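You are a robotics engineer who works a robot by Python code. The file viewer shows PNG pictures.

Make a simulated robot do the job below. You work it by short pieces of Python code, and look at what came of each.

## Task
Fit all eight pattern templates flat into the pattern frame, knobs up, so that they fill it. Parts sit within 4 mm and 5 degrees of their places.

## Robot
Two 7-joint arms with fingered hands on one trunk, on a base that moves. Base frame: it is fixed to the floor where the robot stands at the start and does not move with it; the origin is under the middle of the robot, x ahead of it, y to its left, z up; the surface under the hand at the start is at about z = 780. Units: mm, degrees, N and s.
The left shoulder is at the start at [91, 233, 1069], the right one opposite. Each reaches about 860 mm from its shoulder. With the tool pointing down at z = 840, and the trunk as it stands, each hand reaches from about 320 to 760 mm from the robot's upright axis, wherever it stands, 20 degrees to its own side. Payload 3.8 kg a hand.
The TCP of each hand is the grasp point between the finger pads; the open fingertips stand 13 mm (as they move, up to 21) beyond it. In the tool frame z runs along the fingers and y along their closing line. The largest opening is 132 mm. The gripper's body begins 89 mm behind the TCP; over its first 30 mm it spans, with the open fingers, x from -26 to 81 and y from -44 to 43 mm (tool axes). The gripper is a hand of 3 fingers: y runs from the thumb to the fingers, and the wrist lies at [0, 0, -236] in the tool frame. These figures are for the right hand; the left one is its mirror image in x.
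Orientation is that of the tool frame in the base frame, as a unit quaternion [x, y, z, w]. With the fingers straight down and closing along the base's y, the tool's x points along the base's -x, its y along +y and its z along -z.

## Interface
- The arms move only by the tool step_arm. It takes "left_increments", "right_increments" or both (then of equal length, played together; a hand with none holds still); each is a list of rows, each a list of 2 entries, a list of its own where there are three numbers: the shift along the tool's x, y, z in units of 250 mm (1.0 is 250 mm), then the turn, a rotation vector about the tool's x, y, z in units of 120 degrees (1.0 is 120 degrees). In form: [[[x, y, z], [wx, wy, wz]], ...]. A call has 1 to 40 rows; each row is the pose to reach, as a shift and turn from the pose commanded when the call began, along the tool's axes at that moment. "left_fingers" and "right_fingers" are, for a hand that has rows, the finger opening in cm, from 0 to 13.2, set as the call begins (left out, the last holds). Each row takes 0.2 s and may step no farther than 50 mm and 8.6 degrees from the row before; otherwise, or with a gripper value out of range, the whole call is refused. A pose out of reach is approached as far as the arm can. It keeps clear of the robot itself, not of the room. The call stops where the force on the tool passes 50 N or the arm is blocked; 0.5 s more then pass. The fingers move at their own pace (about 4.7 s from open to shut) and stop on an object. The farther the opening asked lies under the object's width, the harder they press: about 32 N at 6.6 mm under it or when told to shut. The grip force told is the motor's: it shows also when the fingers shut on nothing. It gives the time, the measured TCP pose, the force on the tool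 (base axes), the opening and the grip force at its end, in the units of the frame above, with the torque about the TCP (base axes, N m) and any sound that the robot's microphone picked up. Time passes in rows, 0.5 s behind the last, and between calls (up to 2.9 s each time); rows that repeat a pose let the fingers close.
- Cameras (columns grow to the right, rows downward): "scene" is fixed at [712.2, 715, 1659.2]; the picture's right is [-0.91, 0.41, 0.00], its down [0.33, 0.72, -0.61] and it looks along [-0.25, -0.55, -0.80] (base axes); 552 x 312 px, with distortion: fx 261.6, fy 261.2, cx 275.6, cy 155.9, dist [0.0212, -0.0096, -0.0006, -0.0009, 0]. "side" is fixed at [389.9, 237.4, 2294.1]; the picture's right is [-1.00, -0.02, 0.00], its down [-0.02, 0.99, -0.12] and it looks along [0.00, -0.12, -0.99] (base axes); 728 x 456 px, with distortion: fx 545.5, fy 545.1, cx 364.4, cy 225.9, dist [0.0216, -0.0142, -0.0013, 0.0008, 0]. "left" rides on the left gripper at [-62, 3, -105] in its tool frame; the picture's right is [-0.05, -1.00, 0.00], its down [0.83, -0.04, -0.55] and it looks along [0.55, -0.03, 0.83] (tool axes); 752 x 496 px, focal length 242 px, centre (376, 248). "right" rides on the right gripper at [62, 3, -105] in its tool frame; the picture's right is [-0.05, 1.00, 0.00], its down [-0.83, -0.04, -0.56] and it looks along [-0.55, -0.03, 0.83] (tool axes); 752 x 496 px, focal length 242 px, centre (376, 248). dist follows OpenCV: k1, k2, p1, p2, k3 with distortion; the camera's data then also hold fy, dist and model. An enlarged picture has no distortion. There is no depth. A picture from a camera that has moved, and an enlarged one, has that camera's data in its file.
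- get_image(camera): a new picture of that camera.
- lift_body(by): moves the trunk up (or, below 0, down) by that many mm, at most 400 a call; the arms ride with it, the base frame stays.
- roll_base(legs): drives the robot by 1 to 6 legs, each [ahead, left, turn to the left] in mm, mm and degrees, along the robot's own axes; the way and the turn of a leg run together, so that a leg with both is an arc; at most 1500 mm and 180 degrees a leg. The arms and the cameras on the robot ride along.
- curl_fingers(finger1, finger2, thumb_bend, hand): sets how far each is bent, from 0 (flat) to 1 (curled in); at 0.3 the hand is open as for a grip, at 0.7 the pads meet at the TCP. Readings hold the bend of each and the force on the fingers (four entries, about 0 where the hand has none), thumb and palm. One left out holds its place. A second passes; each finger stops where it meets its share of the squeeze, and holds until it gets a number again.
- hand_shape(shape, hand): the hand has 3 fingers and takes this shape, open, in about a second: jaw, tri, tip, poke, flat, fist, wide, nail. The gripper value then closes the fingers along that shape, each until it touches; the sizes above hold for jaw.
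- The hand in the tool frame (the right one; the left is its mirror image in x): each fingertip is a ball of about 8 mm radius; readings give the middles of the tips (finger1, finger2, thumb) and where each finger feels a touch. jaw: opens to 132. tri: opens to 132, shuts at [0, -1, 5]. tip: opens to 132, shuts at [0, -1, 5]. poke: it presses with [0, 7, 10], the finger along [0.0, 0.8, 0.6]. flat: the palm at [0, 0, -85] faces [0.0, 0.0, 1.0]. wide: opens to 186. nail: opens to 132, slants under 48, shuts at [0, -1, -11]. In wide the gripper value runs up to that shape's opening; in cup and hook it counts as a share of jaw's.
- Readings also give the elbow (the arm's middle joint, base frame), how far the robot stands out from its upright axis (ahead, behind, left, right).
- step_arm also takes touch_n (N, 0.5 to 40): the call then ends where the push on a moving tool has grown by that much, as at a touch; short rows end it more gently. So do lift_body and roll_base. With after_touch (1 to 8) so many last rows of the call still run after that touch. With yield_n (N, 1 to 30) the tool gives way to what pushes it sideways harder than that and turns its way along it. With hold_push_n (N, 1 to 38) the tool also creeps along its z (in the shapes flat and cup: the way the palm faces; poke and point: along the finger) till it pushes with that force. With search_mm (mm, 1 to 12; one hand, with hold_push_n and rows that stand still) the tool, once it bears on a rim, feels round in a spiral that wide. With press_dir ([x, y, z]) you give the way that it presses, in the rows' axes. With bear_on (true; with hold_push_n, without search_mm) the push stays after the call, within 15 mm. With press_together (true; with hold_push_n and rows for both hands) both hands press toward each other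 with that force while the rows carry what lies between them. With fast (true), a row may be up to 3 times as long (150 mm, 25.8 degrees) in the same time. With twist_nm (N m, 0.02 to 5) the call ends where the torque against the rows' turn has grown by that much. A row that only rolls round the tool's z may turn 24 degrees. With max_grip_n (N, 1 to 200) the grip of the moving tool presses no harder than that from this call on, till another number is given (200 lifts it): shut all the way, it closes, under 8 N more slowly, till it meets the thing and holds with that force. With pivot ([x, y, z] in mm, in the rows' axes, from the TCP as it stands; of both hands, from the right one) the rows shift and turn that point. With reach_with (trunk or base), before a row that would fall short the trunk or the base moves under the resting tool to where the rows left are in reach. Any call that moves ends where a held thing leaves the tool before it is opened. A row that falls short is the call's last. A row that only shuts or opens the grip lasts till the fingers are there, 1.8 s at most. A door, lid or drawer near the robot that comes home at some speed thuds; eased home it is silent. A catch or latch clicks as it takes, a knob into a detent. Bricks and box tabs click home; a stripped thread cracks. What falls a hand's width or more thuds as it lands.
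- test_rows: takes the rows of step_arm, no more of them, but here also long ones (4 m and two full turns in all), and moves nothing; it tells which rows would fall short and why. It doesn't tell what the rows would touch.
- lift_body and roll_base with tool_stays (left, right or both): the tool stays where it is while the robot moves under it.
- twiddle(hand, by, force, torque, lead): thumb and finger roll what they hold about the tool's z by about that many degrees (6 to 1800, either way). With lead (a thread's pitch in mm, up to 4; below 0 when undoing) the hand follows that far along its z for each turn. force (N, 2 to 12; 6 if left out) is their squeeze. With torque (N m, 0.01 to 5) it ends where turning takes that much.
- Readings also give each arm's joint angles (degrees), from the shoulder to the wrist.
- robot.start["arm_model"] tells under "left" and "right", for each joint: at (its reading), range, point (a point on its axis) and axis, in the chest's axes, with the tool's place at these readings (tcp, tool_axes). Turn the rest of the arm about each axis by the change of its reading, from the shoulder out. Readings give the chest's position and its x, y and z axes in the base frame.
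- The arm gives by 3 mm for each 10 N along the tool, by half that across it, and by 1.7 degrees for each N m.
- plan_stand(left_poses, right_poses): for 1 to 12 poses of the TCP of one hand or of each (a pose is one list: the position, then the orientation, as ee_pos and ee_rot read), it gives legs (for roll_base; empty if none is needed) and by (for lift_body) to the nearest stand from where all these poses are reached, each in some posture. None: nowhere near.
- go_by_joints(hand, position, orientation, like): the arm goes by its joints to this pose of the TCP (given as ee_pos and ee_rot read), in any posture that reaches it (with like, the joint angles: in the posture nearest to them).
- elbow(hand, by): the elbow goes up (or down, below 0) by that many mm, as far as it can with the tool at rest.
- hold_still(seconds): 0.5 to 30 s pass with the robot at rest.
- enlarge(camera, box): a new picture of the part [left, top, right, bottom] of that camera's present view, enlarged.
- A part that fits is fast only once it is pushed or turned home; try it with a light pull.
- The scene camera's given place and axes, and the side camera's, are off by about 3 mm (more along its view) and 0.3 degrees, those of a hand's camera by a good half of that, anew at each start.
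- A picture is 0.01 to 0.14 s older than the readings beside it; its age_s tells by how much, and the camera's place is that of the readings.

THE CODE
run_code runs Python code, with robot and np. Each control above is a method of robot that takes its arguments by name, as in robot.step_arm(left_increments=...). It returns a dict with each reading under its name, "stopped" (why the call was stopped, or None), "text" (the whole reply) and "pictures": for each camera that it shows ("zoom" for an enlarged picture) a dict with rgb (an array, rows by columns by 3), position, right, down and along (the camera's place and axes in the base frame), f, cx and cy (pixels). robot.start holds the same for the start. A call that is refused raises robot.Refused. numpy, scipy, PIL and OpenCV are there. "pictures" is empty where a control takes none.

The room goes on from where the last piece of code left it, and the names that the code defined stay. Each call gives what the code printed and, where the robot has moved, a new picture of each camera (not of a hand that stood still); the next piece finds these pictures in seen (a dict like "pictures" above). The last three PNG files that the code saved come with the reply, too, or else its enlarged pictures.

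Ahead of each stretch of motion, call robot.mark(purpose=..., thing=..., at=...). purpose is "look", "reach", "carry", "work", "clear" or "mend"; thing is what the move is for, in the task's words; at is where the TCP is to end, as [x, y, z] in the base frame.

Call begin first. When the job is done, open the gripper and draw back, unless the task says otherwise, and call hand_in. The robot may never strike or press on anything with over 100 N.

Request:
begin()

```text
The code runs in /workdir/runs/start0.
time_s: 0.0
left_ee_pos: [468.8, 320.3, 1078.0]
left_ee_rot: [-0.001, 1.0, 0.0, -0.001]
left_force: [0.1, 0.0, -0.2]
left_ft_torque: [-0.05, 0.0, 0.01]
left_finger_gap: 132.1
left_grasp_force: 0.0
left_shape: jaw
left_bend: [0.3, 0.3, 0.3]
left_finger forces: [0.0, 0.1, 0.0, 0.1, 0.0, 0.1]
left_fingertips: [[-11.8, 74.0, 5.0], [11.8, 73.8, 4.8], [-0.2, -75.7, 4.4]]
left_joint angles: [128.2, 87.3, -64.3, 96.1, -67.7, 115.2, -45.4]
left_elbow: [257.6, 484.1, 1178.1]
right_ee_pos: [439.4, -28.5, 1031.9]
right_ee_rot: [0.001, 1.0, 0.0, 0.0]
right_force: [1.3, 0.3, -0.4]
right_ft_torque: [-0.01, -0.01, 0.0]
right_finger_gap: 131.7
right_grasp_force: 0.1
right_shape: jaw
right_bend: [0.3, 0.3, 0.3]
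right_finger forces: [0.0, 0.1, 0.0, 0.0, 0.0, 0.0]
right_fingertips: [[11.1, 73.4, 5.1], [-12.1, 74.6, 4.9], [0.1, -75.3, 4.0]]
right_joint angles: [123.0, 42.7, -50.3, 98.3, 104.9, -115.2, -1.5]
right_elbow: [400.6, -293.3, 1135.0]
trunk travel left (down, up): [-359.0, 122.0]
robot x, y, heading: [2.1, -2.4, 0.2]
stands out: [556.0, 280.0, 553.0, 361.0]
chest position: [45.1, 0.5, 1059.4]
chest axes: [[0.8808, 0.0, -0.4735], [0.0, 1.0, 0.0], [0.4735, 0.0, 0.8808]]
at 0 s; pictures: scene, right, left, side
```

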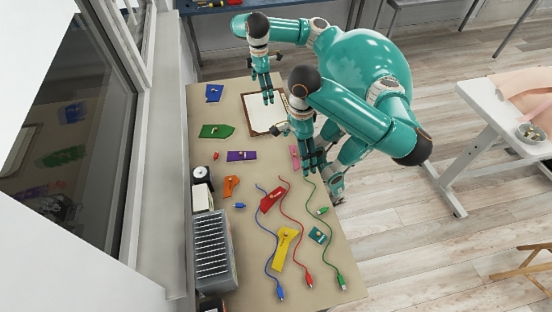

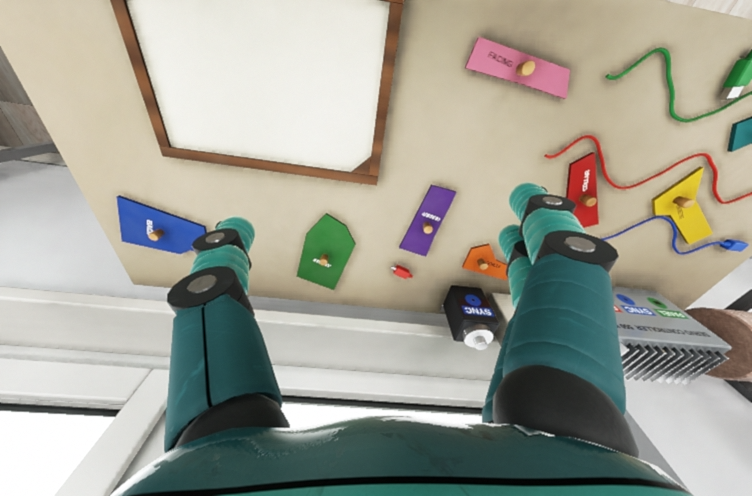

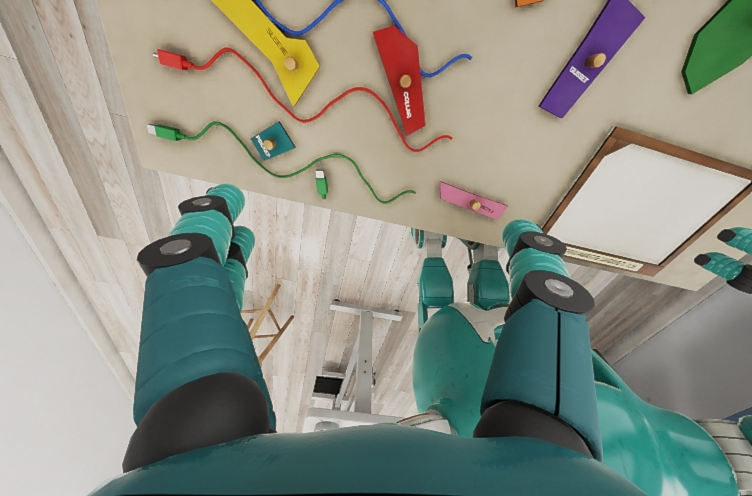

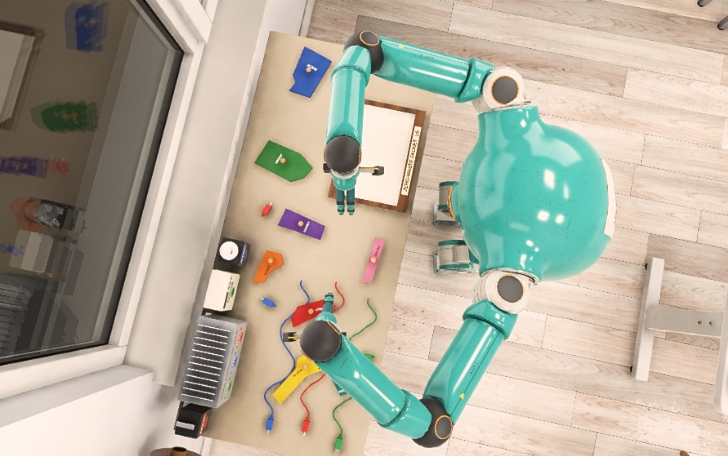

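```python
import cv2, json
from PIL import Image
print(robot.start.keys())
for k,v in robot.start['pictures'].items():
    print(k, {a:(b if a!='rgb' else b.shape) for a,b in v.items()})
print(robot.start['arm_model'])
r=robot.enlarge(camera='side', box=[240,20,440,230])
z=r['pictures']['zoom']; print({a:(b if a!='rgb' else b.shape) for a,b in z.items()})
print(r['text'])
r=robot.enlarge(camera='side', box=[220,190,440,450])
```

```text
dict_keys(['stopped', 'text', 'time_s', 'left_ee_pos', 'left_ee_rot', 'left_force', 'left_ft_torque', 'left_finger_gap', 'left_grasp_force', 'left_shape', 'left_bend', 'left_finger forces', 'left_fingertips', 'left_joint angles', 'left_elbow', 'right_ee_pos', 'right_ee_rot', 'right_force', 'right_ft_torque', 'right_finger_gap', 'right_grasp_force', 'right_shape', 'right_bend', 'right_finger forces', 'right_fingertips', 'right_joint angles', 'right_elbow', 'trunk travel left (down, up)', 'robot x, y, heading', 'stands out', 'chest position', 'chest axes', 'pictures', 'arm_model'])
scene {'position': array([ 712.2,  715. , 1659.2]), 'right': array([-0.9102,  0.4141,  0.    ]), 'down': array([ 0.3293,  0.7239, -0.6062]), 'along': array([-0.251 , -0.5518, -0.7953]), 'f': 261.6, 'cx': 275.6, 'cy': 155.9, 'fy': 261.2, 'dist': array([ 0.0212, -0.0096, -0.0006, -0.0009,  0.    ]), 'model': 'radial', 'age_s': 0.034, 'rgb': (312, 552, 3)}
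right {'position': array([ 377.1,  -24.1, 1136.9]), 'right': array([0.0538, 0.9986, 0.0011]), 'down': array([ 0.831 , -0.0454,  0.5545]), 'along': array([ 0.5537, -0.0289, -0.8322]), 'f': 242.5, 'cx': 376.0, 'cy': 248.0, 'age_s': 0.053, 'rgb': (496, 752, 3)}
left {'position': array([ 529.7,  323.6, 1184.8]), 'right': array([ 0.0533, -0.9986, -0.001 ]), 'down': array([-0.8307, -0.0449,  0.5548]), 'along': array([-0.554 , -0.0287, -0.832 ]), 'f': 242.5, 'cx': 376.0, 'cy': 248.0, 'age_s': 0.036, 'rgb': (496, 752, 3)}
side {'position': array([ 389.9,  237.4, 2294.1]), 'right': array([-0.9998, -0.0179,  0.    ]), 'down': array([-0.0177,  0.9925, -0.1209]), 'along': array([ 0.0022, -0.1208, -0.9927]), 'f': 545.5, 'cx': 364.4, 'cy': 225.9, 'fy': 545.1, 'dist': array([ 0.0216, -0.0142, -0.0013,  0.0008,  0.    ]), 'model': 'radial', 'age_s': 0.043, 'rgb': (456, 728, 3)}
{'left': {'at': [128.24, 87.26, -64.32, 96.1, -67.74, 115.16, -45.39], 'range': [[-66.0, 170.0], [-23.0, 147.0], [-147.0, 147.0], [2.0, 144.0], [-164.0, 164.0], [-115.0, 115.0], [-172.0, 172.0]], 'point': [[20.0, 173.9, 0.0], [36.0, 233.1, 31.5], [61.9, 314.0, 77.9], [134.1, 486.4, 207.8], [178.1, 448.8, 289.0], [252.3, 320.4, 426.7], [278.3, 320.3, 378.3]], 'axis': [[0.0, -0.9553, -0.2955], [-0.619, -0.2321, 0.7503], [-0.2676, -0.8358, -0.4794], [0.8778, -0.0064, -0.4789], [-0.3666, 0.6346, -0.6803], [0.6178, 0.7128, 0.332], [-0.4738, 0.0004, 0.8806]], 'slides': [False, False, False, False, False, False, False], 'tcp': [364.3, 320.3, 218.6], 'tool_axes': [[-0.8806, -0.0012, -0.4738], [-0.0009, 1.0, -0.001], [0.4738, -0.0004, -0.8806]]}, 'right': {'at': [123.04, 42.71, -50.33, 98.33, 104.86, -115.17, -1.53], 'range': [[-66.0, 170.0], [-23.0, 147.0], [-147.0, 147.0], [2.0, 144.0], [-164.0, 164.0], [-115.0, 115.0],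 [-172.0, 172.0]], 'point': [[20.0, -173.9, 0.0], [37.1, -233.6, 30.1], [110.3, -259.3, 87.9], [278.9, -293.5, 236.9], [283.7, -211.4, 293.3], [247.6, -28.4, 371.6], [273.6, -28.4, 323.2]], 'axis': [[0.0, -0.9553, 0.2955], [0.5452, -0.2477, -0.8009], [0.7565, -0.2662, 0.5973], [-0.6502, -0.404, 0.6435], [-0.1788, 0.9045, 0.3871], [0.8804, -0.0285, 0.4733], [0.4735, 0.0005, -0.8808]], 'slides': [False, False, False, False, False, False, False], 'tcp': [359.5, -28.3, 163.4], 'tool_axes': [[-0.8808, 0.0017, -0.4735], [0.0013, 1.0, 0.0012], [0.4735, 0.0005, -0.8808]]}}
{'position': array([ 389.9,  237.4, 2294.1]), 'right': array([-0.9998, -0.0179,  0.    ]), 'down': array([-0.0177,  0.9925, -0.1209]), 'along': array([ 0.0022, -0.1208, -0.9927]), 'f': 1181.5, 'cx': 416.8, 'cy': 444.3, 'age_s': 0.043, 'rgb': (453, 728, 3)}
2.17 times; it has an f, cx and cy of its own
at 0 s; pictures: 002_zoom.png, 003_zoom.png
```

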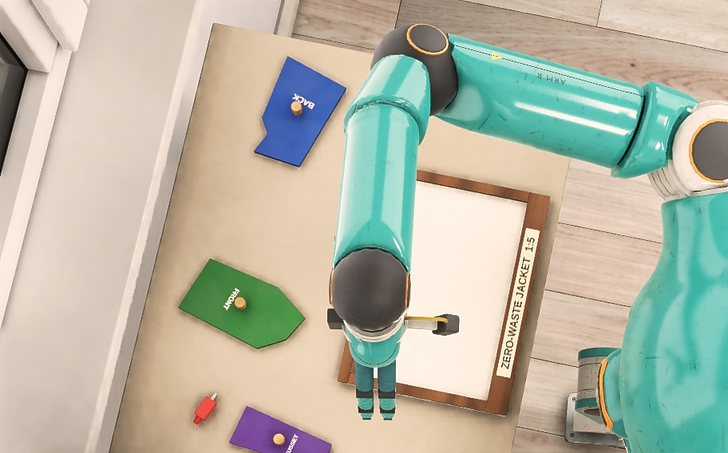

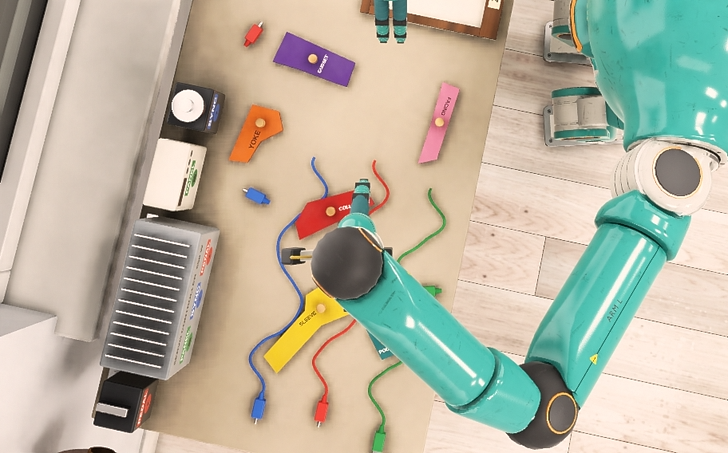

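```python
from scipy.spatial.transform import Rotation as Rot
def proj(c,P):
    P=np.asarray(P,float); d=P-c['position']
    x=d@c['right']; y=d@c['down']; z=d@c['along']
    x=x/z; y=y/z
    if 'dist' in c and c['dist'] is not None:
        k1,k2,p1,p2,k3=c['dist']; r2=x*x+y*y; f=1+k1*r2+k2*r2**2+k3*r2**3
        x,y=x*f+2*p1*x*y+p2*(r2+2*x*x), y*f+p1*(r2+2*y*y)+2*p2*x*y
    return np.stack([c['f']*x+c['cx'], c.get('fy',c['f'])*y+c['cy']],-1)
def ray(c,uv):
    uv=np.asarray(uv,float)
    x=(uv[...,0]-c['cx'])/c['f']; y=(uv[...,1]-c['cy'])/c.get('fy',c['f'])
    return x[...,None]*c['right']+y[...,None]*c['down']+c['along']
def back(c,uv,z):
    d=ray(c,uv); t=(z-c['position'][2])/d[...,2]
    return c['position']+t[...,None]*d
def zoom(cam,u,v,k=6):
    H,W={'side':(456,728),'scene':(312,552),'left':(496,752),'right':(496,752)}[cam]
    w=W/k; h=H/k
    l=min(max(u-w/2,0),W-w); t=min(max(v-h/2,0),H-h)
    return robot.enlarge(camera=cam, box=[int(round(l)),int(round(t)),int(round(l+w)),int(round(t+h))])['pictures']['zoom']
def tiles(cam,box,k):
    H,W={'side':(456,728),'scene':(312,552),'left':(496,752),'right':(496,752)}[cam]
    w=W/k; h=H/k
    nu=int(np.ceil((box[2]-box[0]-w)/(w*0.9)))+1; nv=int(np.ceil((box[3]-box[1]-h)/(h*0.9)))+1
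    out=[]
    for v in np.linspace(box[1]+h/2,box[3]-h/2,max(nv,1)):
        for u in np.linspace(box[0]+w/2,box[2]-w/2,max(nu,1)):
            out.append(zoom(cam,u,v,k))
    return out
# ortho: picture up = +x, picture left = +y
def ortho(cs,x0,x1,y0,y1,z,s=2.0):
    xs=x1-(np.arange(int((x1-x0)*s))+0.5)/s; ys=y1-(np.arange(int((y1-y0)*s))+0.5)/s
    X,Y=np.meshgrid(xs,ys,indexing='ij'); P=np.stack([X,Y,np.full_like(X,z)],-1)
    out=np.zeros(X.shape+(3,),np.uint8); best=np.zeros(X.shape)
    for c in cs:
        uv=proj(c,P); H,W=c['rgb'].shape[:2]
        m=np.minimum(np.minimum(uv[...,0],W-1-uv[...,0]),np.minimum(uv[...,1],H-1-uv[...,1]))
        m[((P-c['position'])@c['along'])<=0]=-1
        ok=m>best
        if not ok.any(): continue
        im=cv2.remap(np.ascontiguousarray(c['rgb']),(uv[...,0]-PO).astype(np.float32),(uv[...,1]-PO).astype(np.float32),cv2.INTER_LINEAR)
        out[ok]=im[ok]; best[ok]=m[ok]
    return out
PO=0.5
T0={}
T0['side']=tiles('side',[200,20,440,456],6)
T0['scene']=tiles('scene',[180,70,370,312],6)
T0['right']=tiles('right',[90,0,752,320],4)
T0['left']=tiles('left',[130,0,752,300],4)
print({k:len(v) for k,v in T0.items()})
for k in ['side','right','left']:
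    Image.fromarray(ortho(T0[k],180,800,-480,800,786,1.2)).save(f'o_{k}.png')
```

```text
{'side': 21, 'scene': 18, 'right': 12, 'left': 12}
at 0 s; pictures: o_side.png, o_right.png, o_left.png
```

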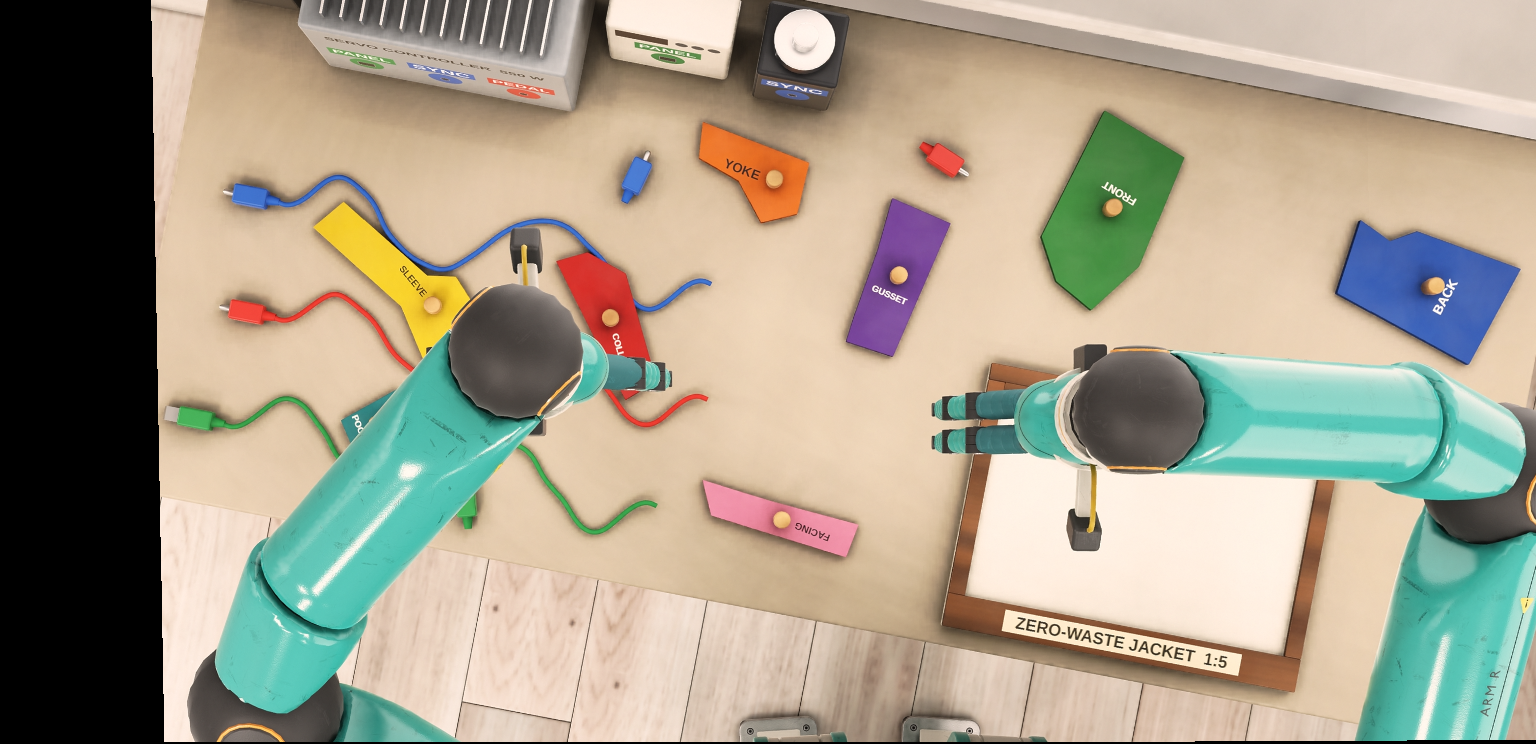

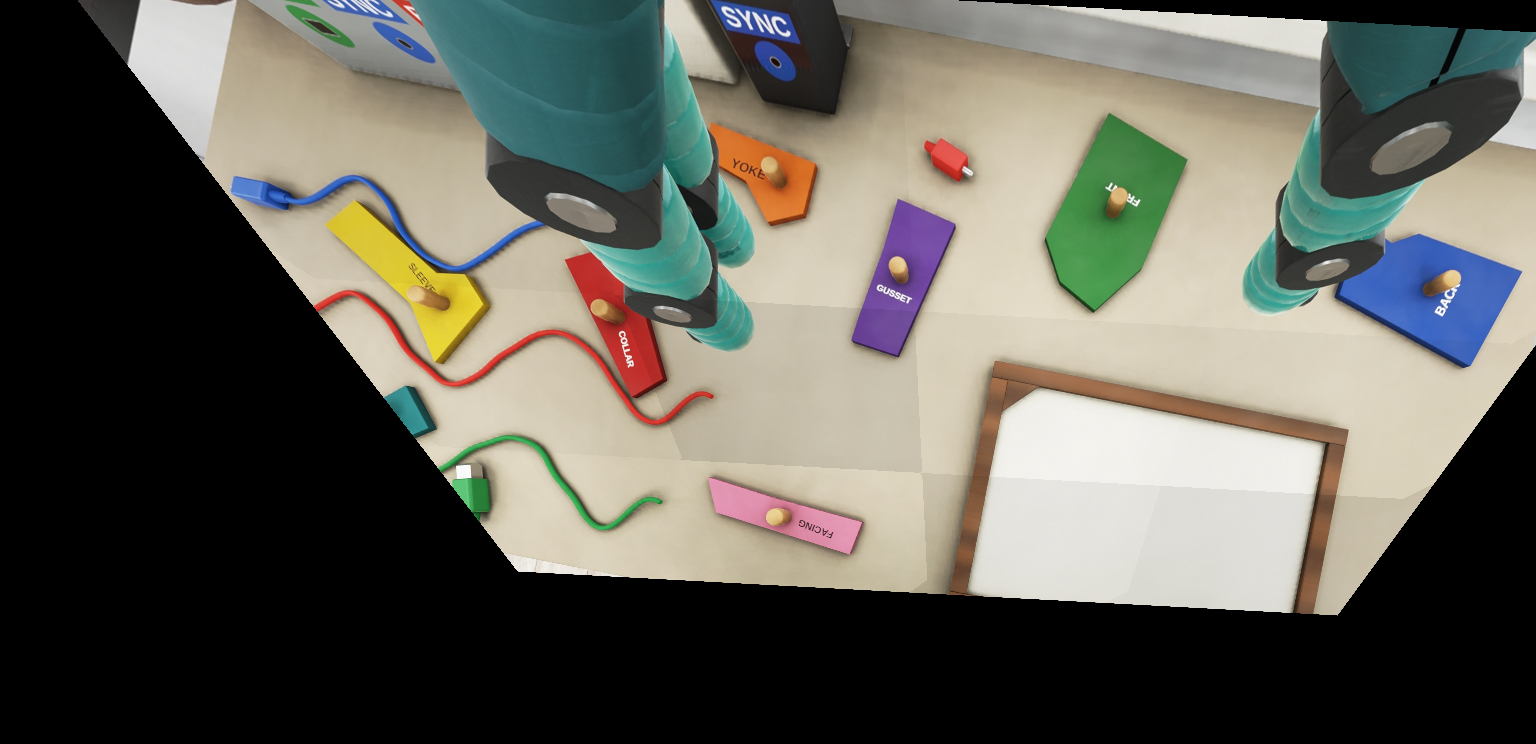

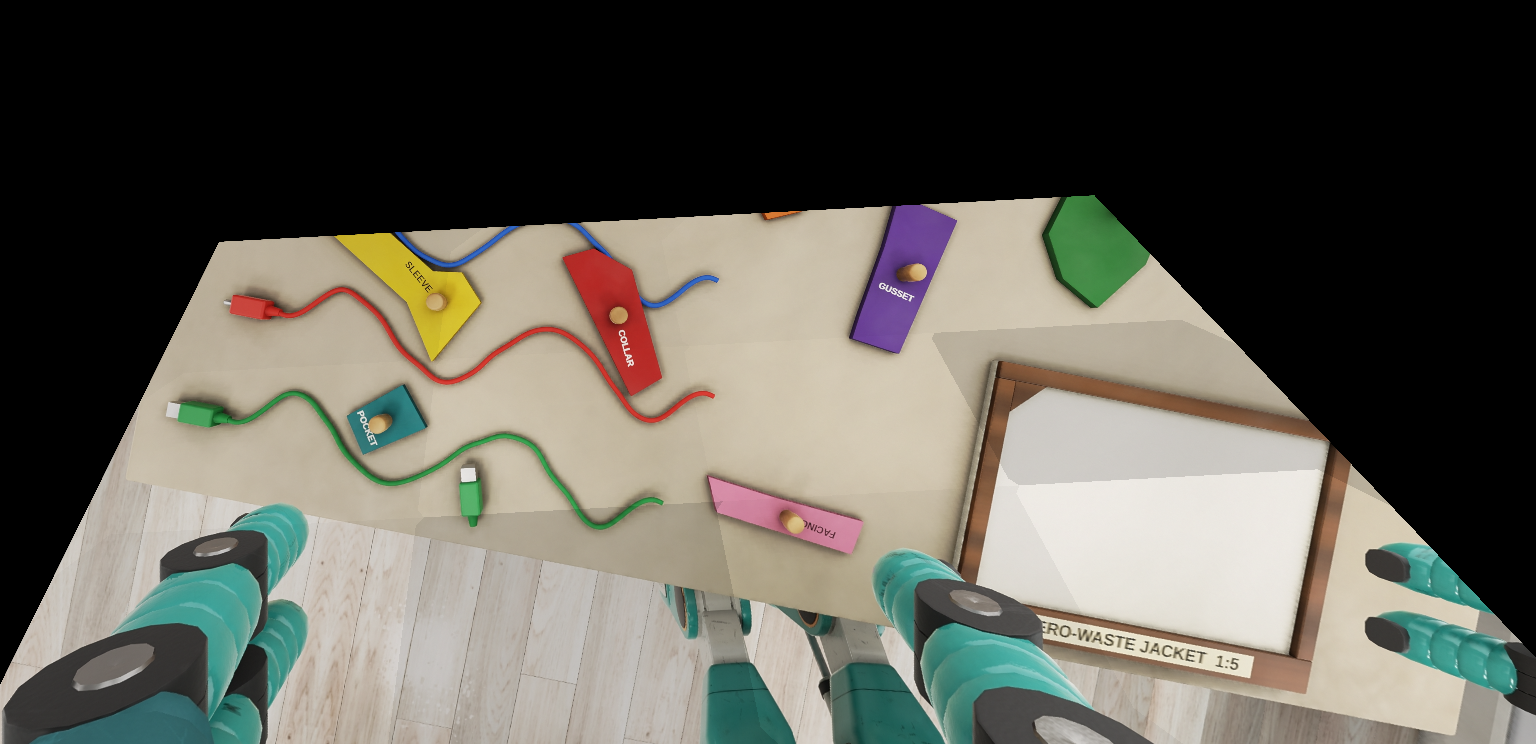

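```python
K0=dict(sleeve=(565,465),collar=(530,291),yoke=(655,170),gusset=(572,51),front=(627,-128),back=(560,-390),facing=(367,148),pocket=(451,478))
def crop(cs,c,h=90,z=786,s=4): return ortho(cs,c[0]-h,c[0]+h,c[1]-h,c[1]+h,z,s)
def grid(ims,n):
    ims=list(ims)
    while len(ims)%n: ims.append(np.zeros_like(ims[0]))
    return np.vstack([np.hstack(ims[i:i+n]) for i in range(0,len(ims),n)])
Image.fromarray(grid([crop(T0['side'],K0[k]) for k in ['yoke','gusset','front','back']],2)).save('a.png')
Image.fromarray(grid([crop(T0['side'],K0['sleeve']),crop(T0['left'],K0['sleeve']),crop(T0['left'],K0['collar']),crop(T0['left'],K0['pocket'])],2)).save('b.png')
Image.fromarray(grid([crop(T0['side'],K0['facing']),crop(T0['right'],K0['facing']),crop(T0['right'],K0['gusset']),crop(T0['right'],K0['front'])],2)).save('c.png')
```

```text
at 0 s; pictures: a.png, b.png, c.png
```

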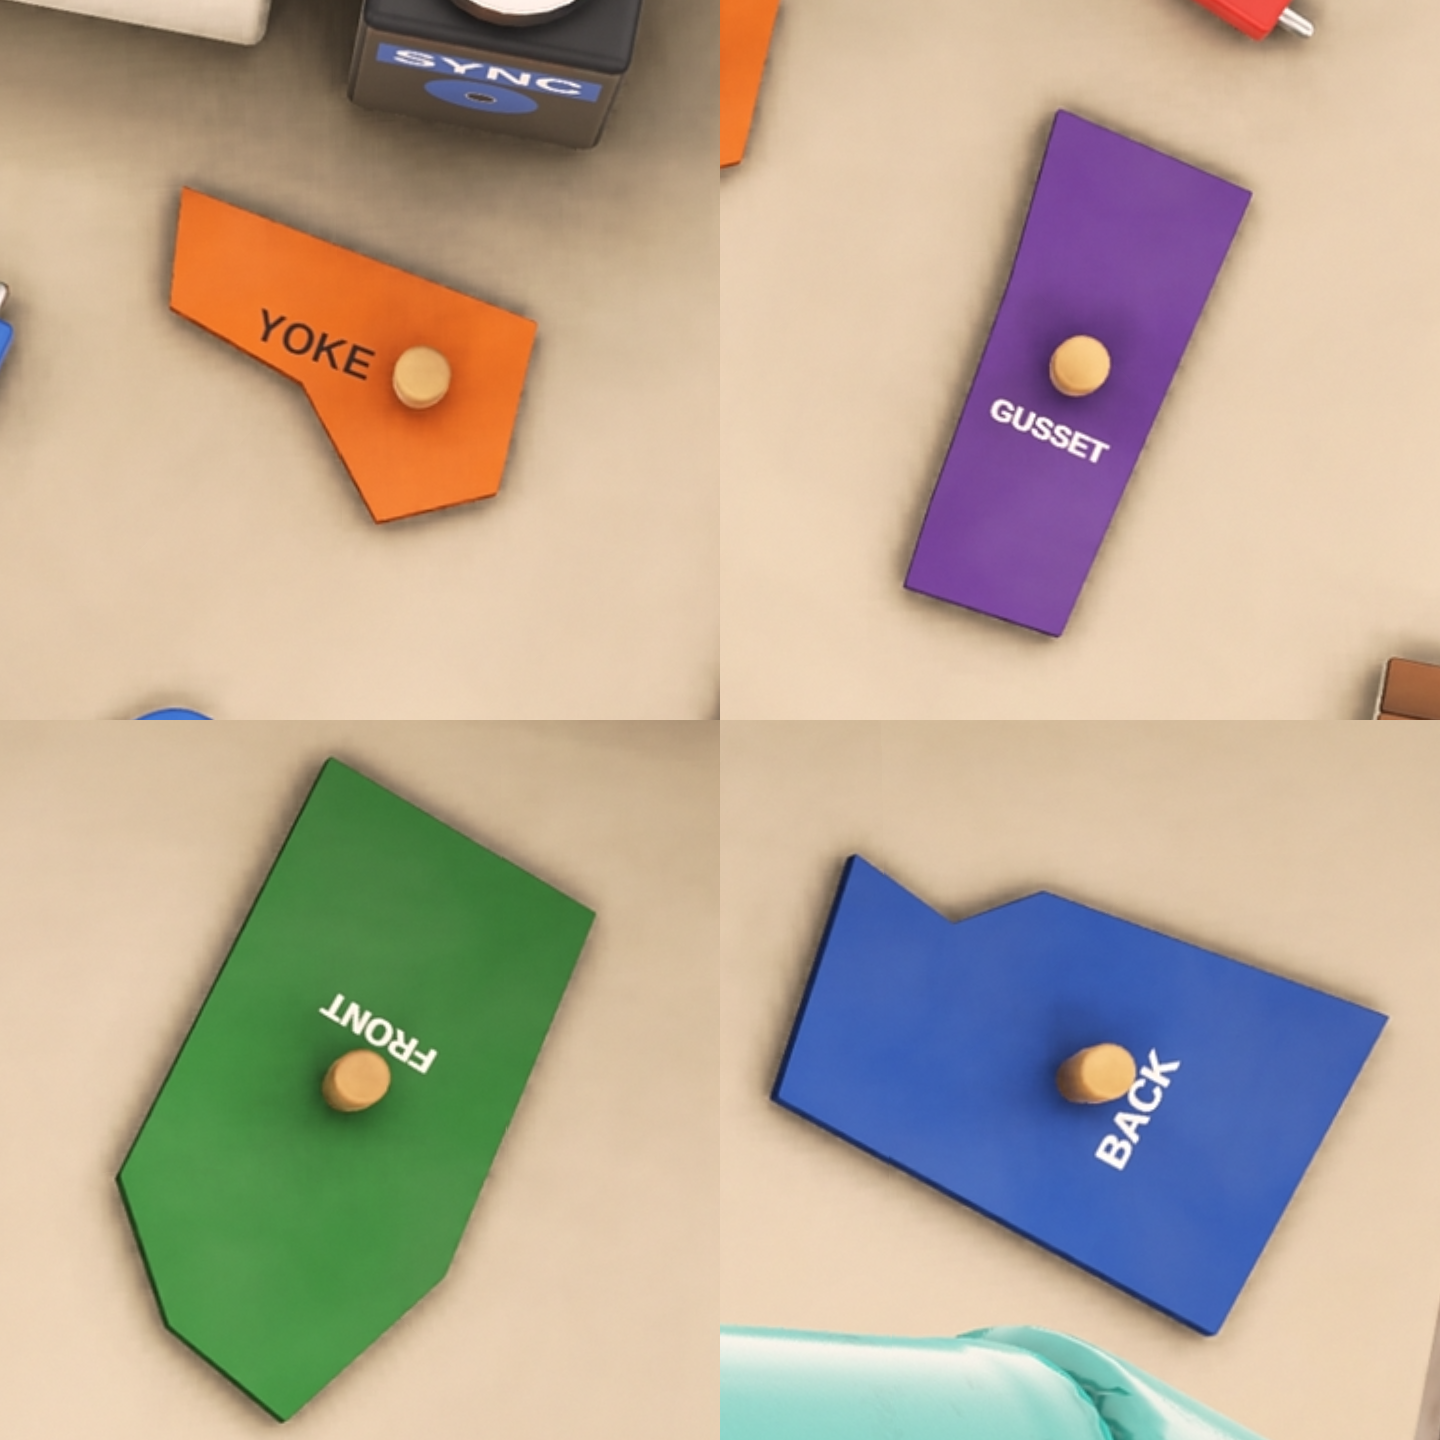

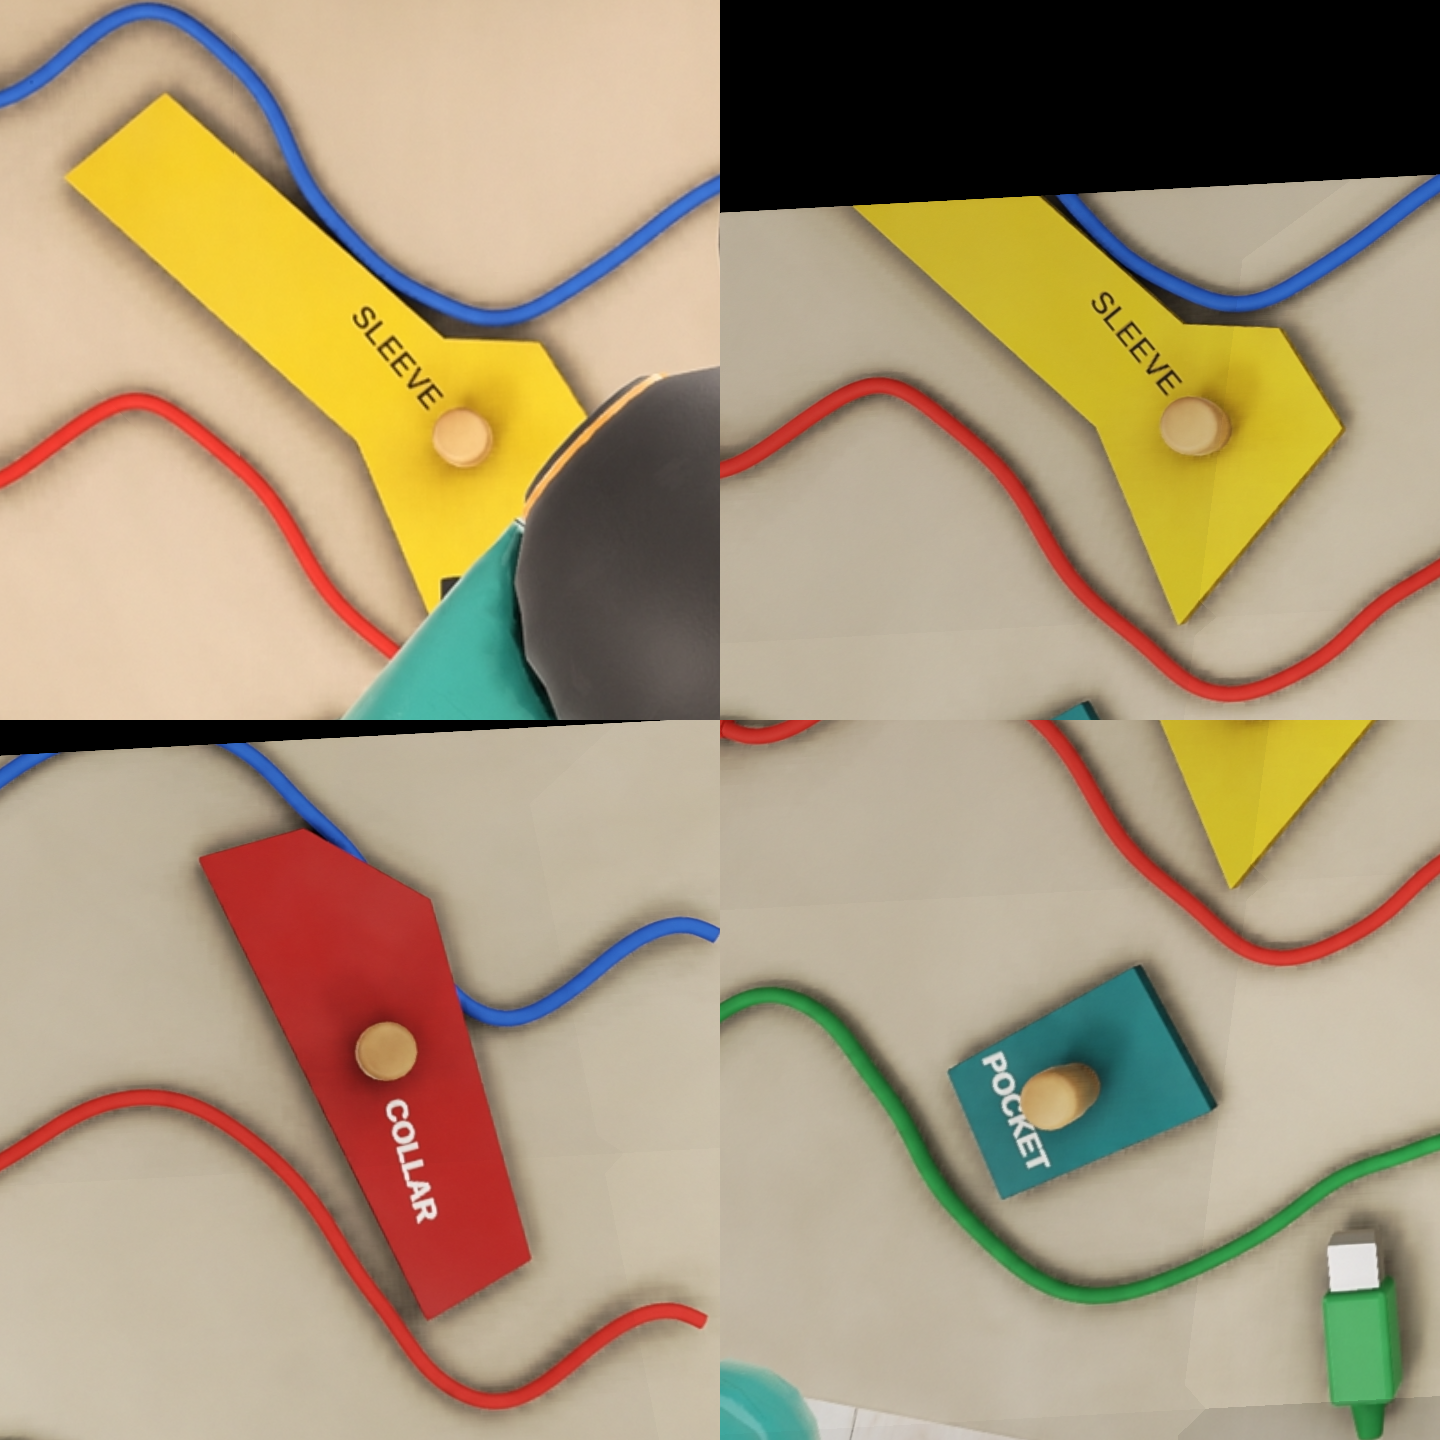

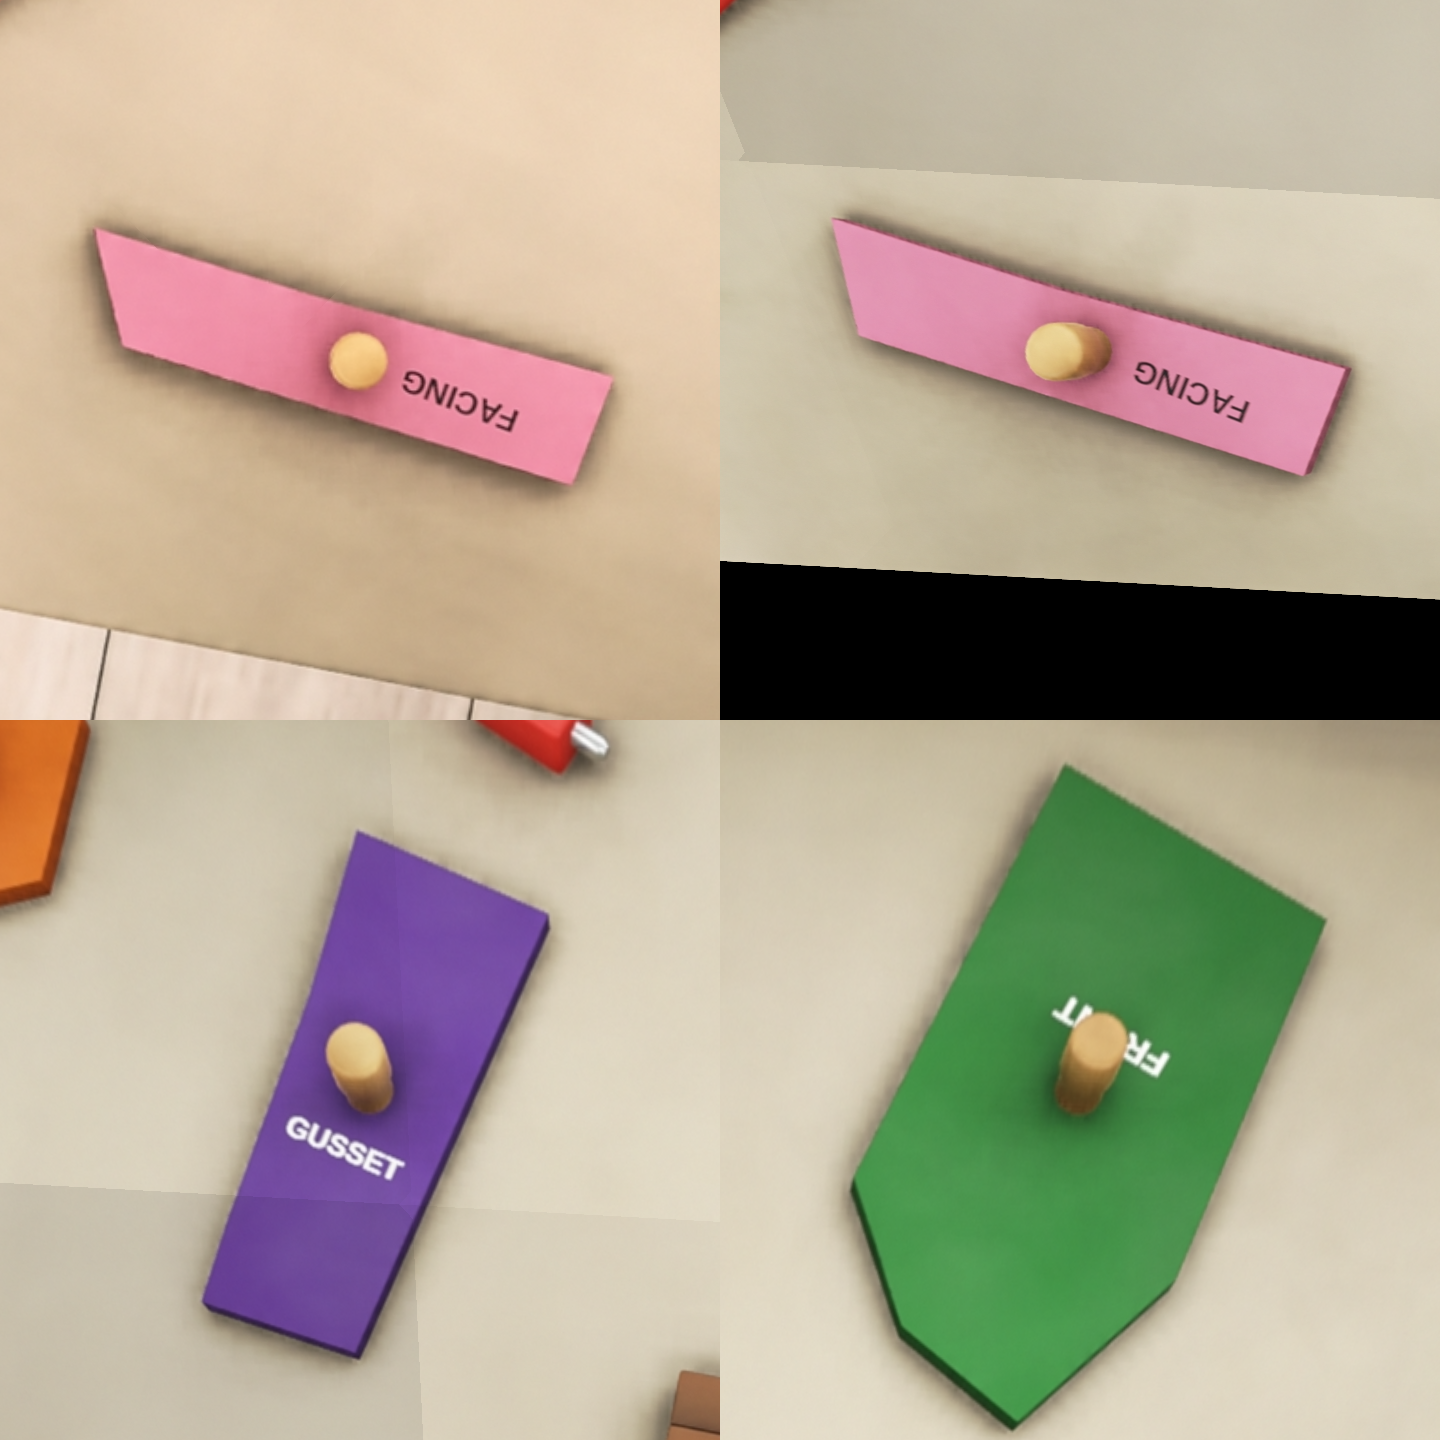

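```python
S=robot.start['pictures']
def zat(cam,P,k=6,c=None):
    c=c or S[cam]; uv=proj(c,np.array(P,float)); return zoom(cam,uv[0],uv[1],k)
a=zat('right',[535,291,795],8); b=zat('right',[547,440,795],10); c=zat('scene',[535,291,795],10); d=zat('left',[367,148,795],10)
f=lambda z: cv2.resize(z['rgb'],(752,496))
Image.fromarray(grid([f(a),f(b),f(c),f(d)],2)).save('a.png')
Image.fromarray(ortho(T0['right'],200,520,-350,40,786,3)).save('b.png')
Image.fromarray(ortho(T0['side'],200,520,-350,40,786,3)).save('c.png')
```

```text
at 0 s; pictures: a.png, b.png, c.png
```

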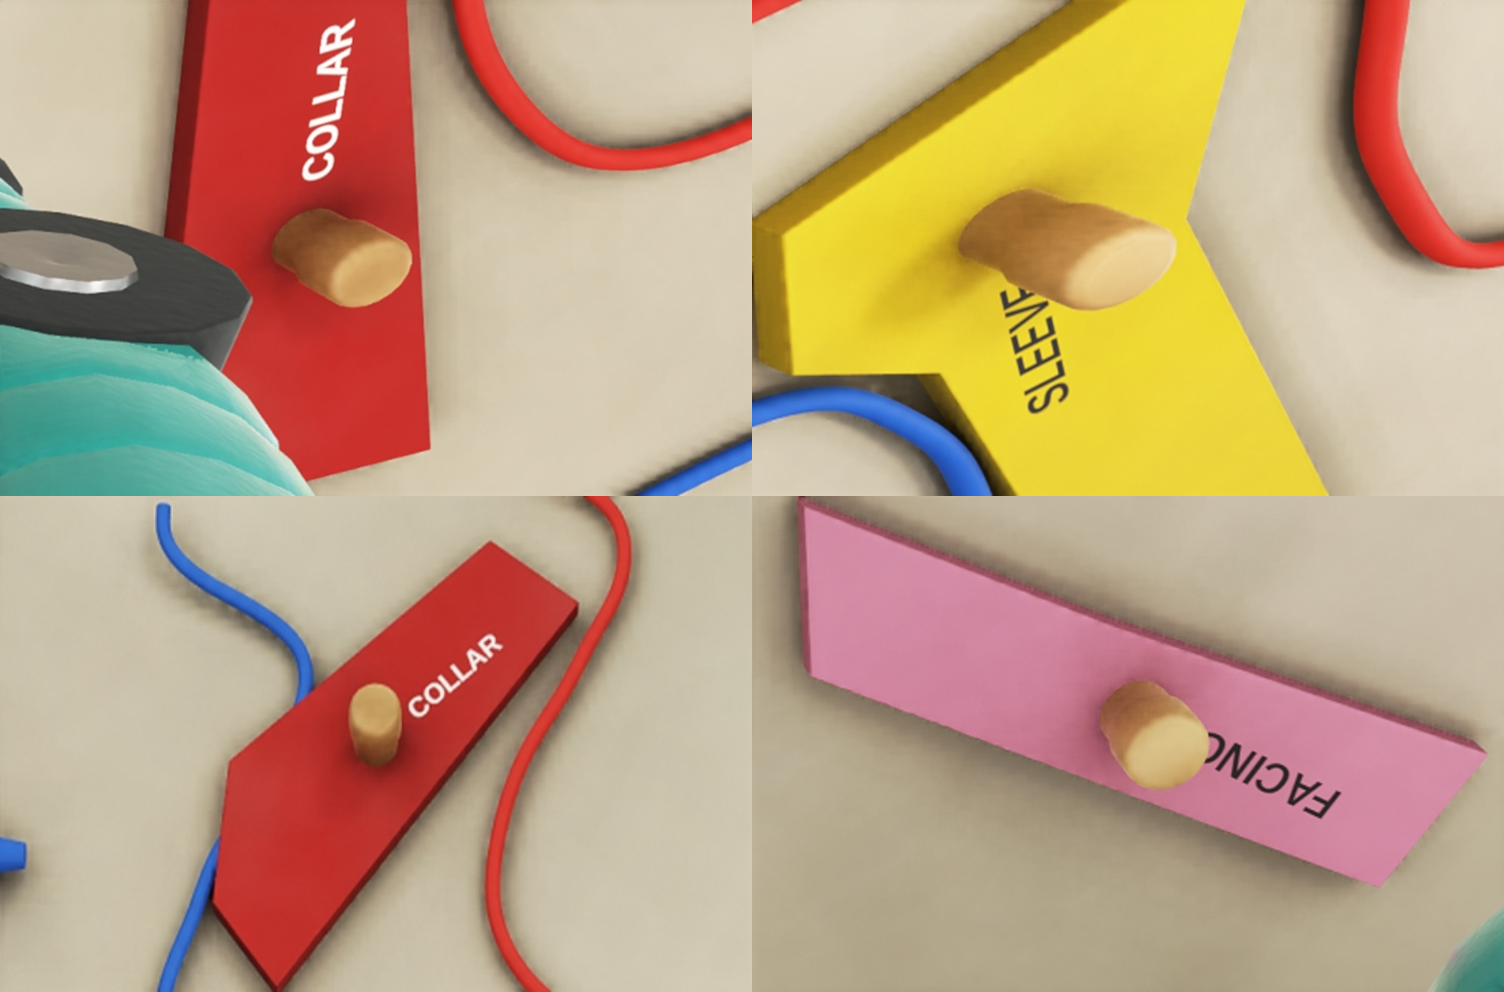

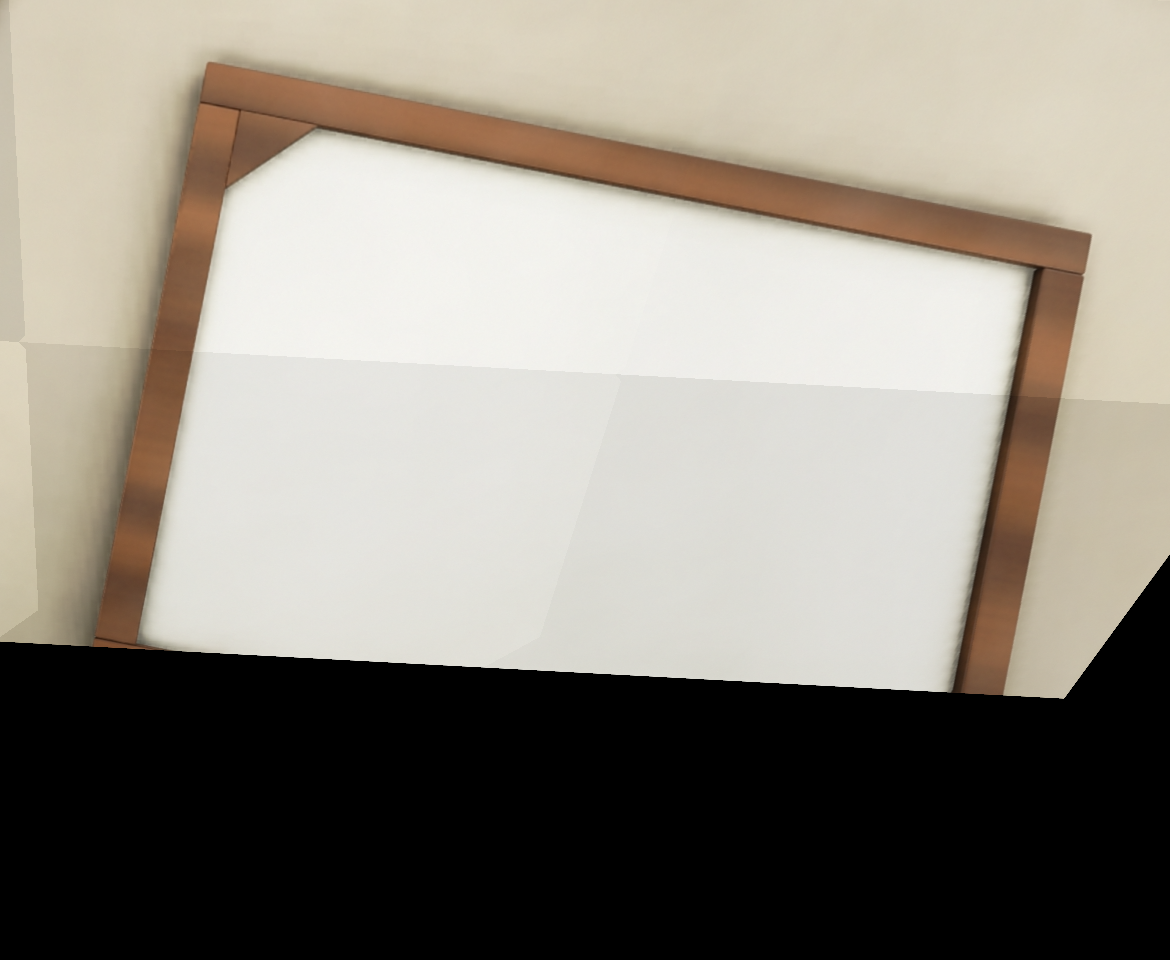

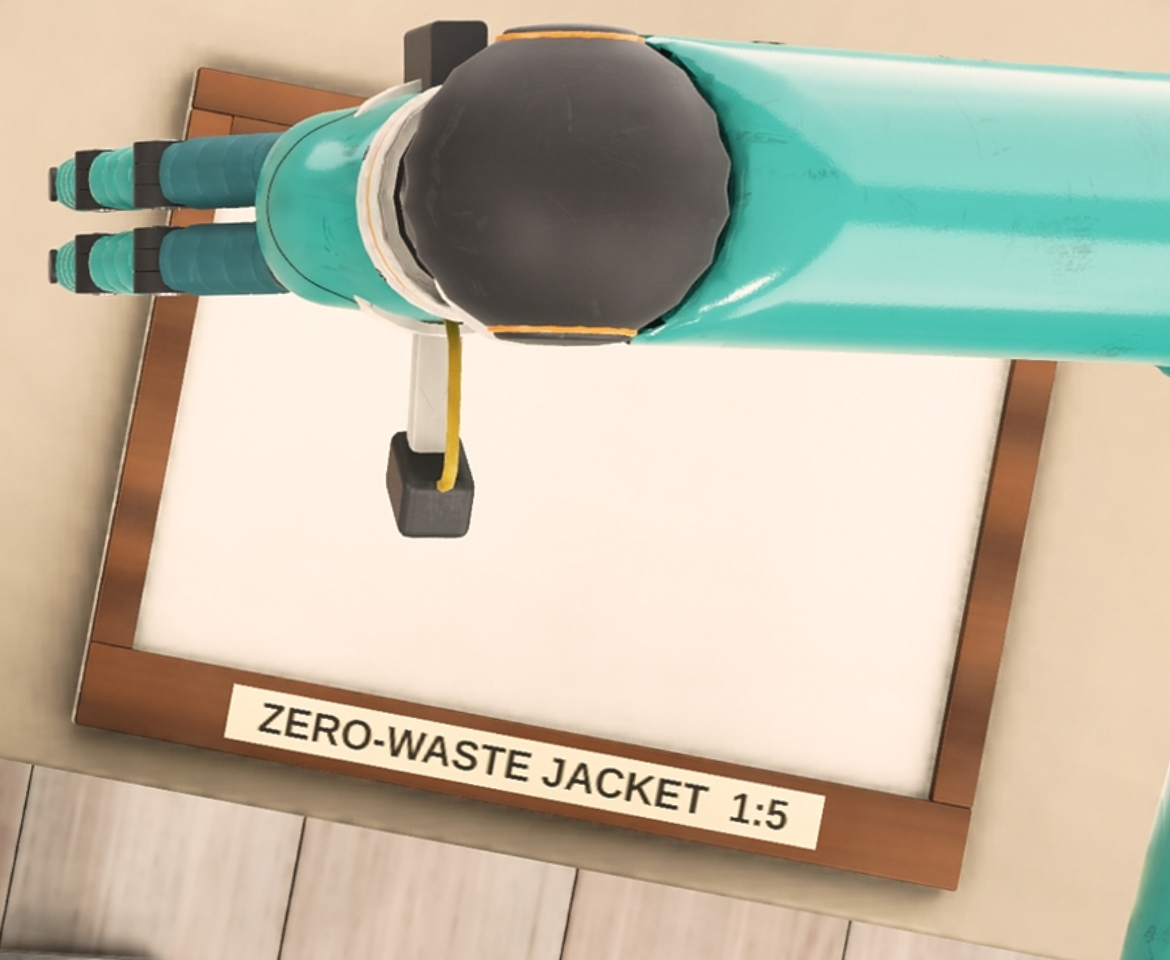

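```python
def px2w(k,pts,h=90,s=4): 
    p=np.array(pts,float); return np.stack([K0[k][0]+h-p[:,1]/s,K0[k][1]+h-p[:,0]/s],1)
P0=dict(
yoke=px2w('yoke',[(183,186),(537,323),(496,492),(377,520),(303,381),(170,306)]),
gusset=px2w('gusset',[(340,109),(532,192),(340,634),(187,584)]),
front=px2w('front',[(332,37),(596,193),(446,553),(286,700),(170,604),(122,456)]),
back=px2w('back',[(137,134),(235,203),(323,171),(669,297),(497,613),(59,376)]),
sleeve=px2w('sleeve',[(165,93),(444,337),(540,343),(602,442),(440,638),(357,441),(64,177)]),
collar=px2w('collar',[(199,138),(304,108),(431,179),(531,538),(428,600)]),
pocket=px2w('pocket',[(228,350),(413,247),(490,389),(282,479)]),
facing=px2w('facing',[(95,228),(613,378),(571,485),(123,346)]))
def area(p): return 0.5*np.sum(p[:,0]*np.roll(p[:,1],-1)-p[:,1]*np.roll(p[:,0],-1))
for k in P0:
    if area(P0[k])<0: P0[k]=P0[k][::-1].copy()
def cr(a,b): return a[...,0]*b[...,1]-a[...,1]*b[...,0]
def lens(p): return np.linalg.norm(np.roll(p,-1,0)-p,axis=1)
def angs(p):
    a=np.roll(p,-1,0)-p; b=np.roll(p,1,0)-p
    return np.degrees(np.arctan2(cr(a,b),(a*b).sum(1)))%360
def offset(p,d):
    e=np.roll(p,-1,0)-p; e/=np.linalg.norm(e,axis=1)[:,None]; n=np.stack([e[:,1],-e[:,0]],1); c=(n*p).sum(1)+d
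    return np.array([np.linalg.solve([n[i-1],n[i]],[c[i-1],c[i]]) for i in range(len(p))])
for k,p in P0.items(): print(k,round(area(p)),lens(p).round(1),angs(p).round(1))
for d in [0.75,1,1.25,1.5]: print(d,sum(area(offset(p,d)) for p in P0.values()))
try:
    import shapely; print('shapely')
except Exception as e: print(e)
```

```text
yoke 3916 [38.2 39.4 30.6 43.5 94.9 30.2] [113.2 212.6 104.8 116.9  97.5  75. ]
gusset 5660 [ 40.2 120.5  52.3 124.8] [90.2 95.4 89.9 84.5]
front 10946 [ 38.9  37.6  54.3  97.5  76.7 117.2] [135.4 147.6  97.8 155.2  98.   86. ]
back 10064 [124.5  89.9  92.1  23.4  30.   63.6] [100.6  90.1  81.5 140.  235.1  72.7]
sleeve 5763 [98.6 53.4 63.6 29.2 24.  92.7 32.8] [ 81.8 205.1  62.4 108.4 125.6 217.6  99.1]
collar 4757 [ 30.1  93.2  36.4  27.3 128.9] [ 85.3 105.5 134.8 134.8  79.6]
pocket 2059 [56.7 40.4 52.9 35. ] [89.3 84.9 89.4 96.4]
facing 3459 [117.3  28.7 134.8  30.3] [120.6  94.2  84.7  60.5]
0.75 48642.63711563507
1 49323.3857746658
1.25 50008.18382727277
1.5 50697.031273455934
No module named 'shapely'
at 0 s; pictures: none, as the robot has not moved
```

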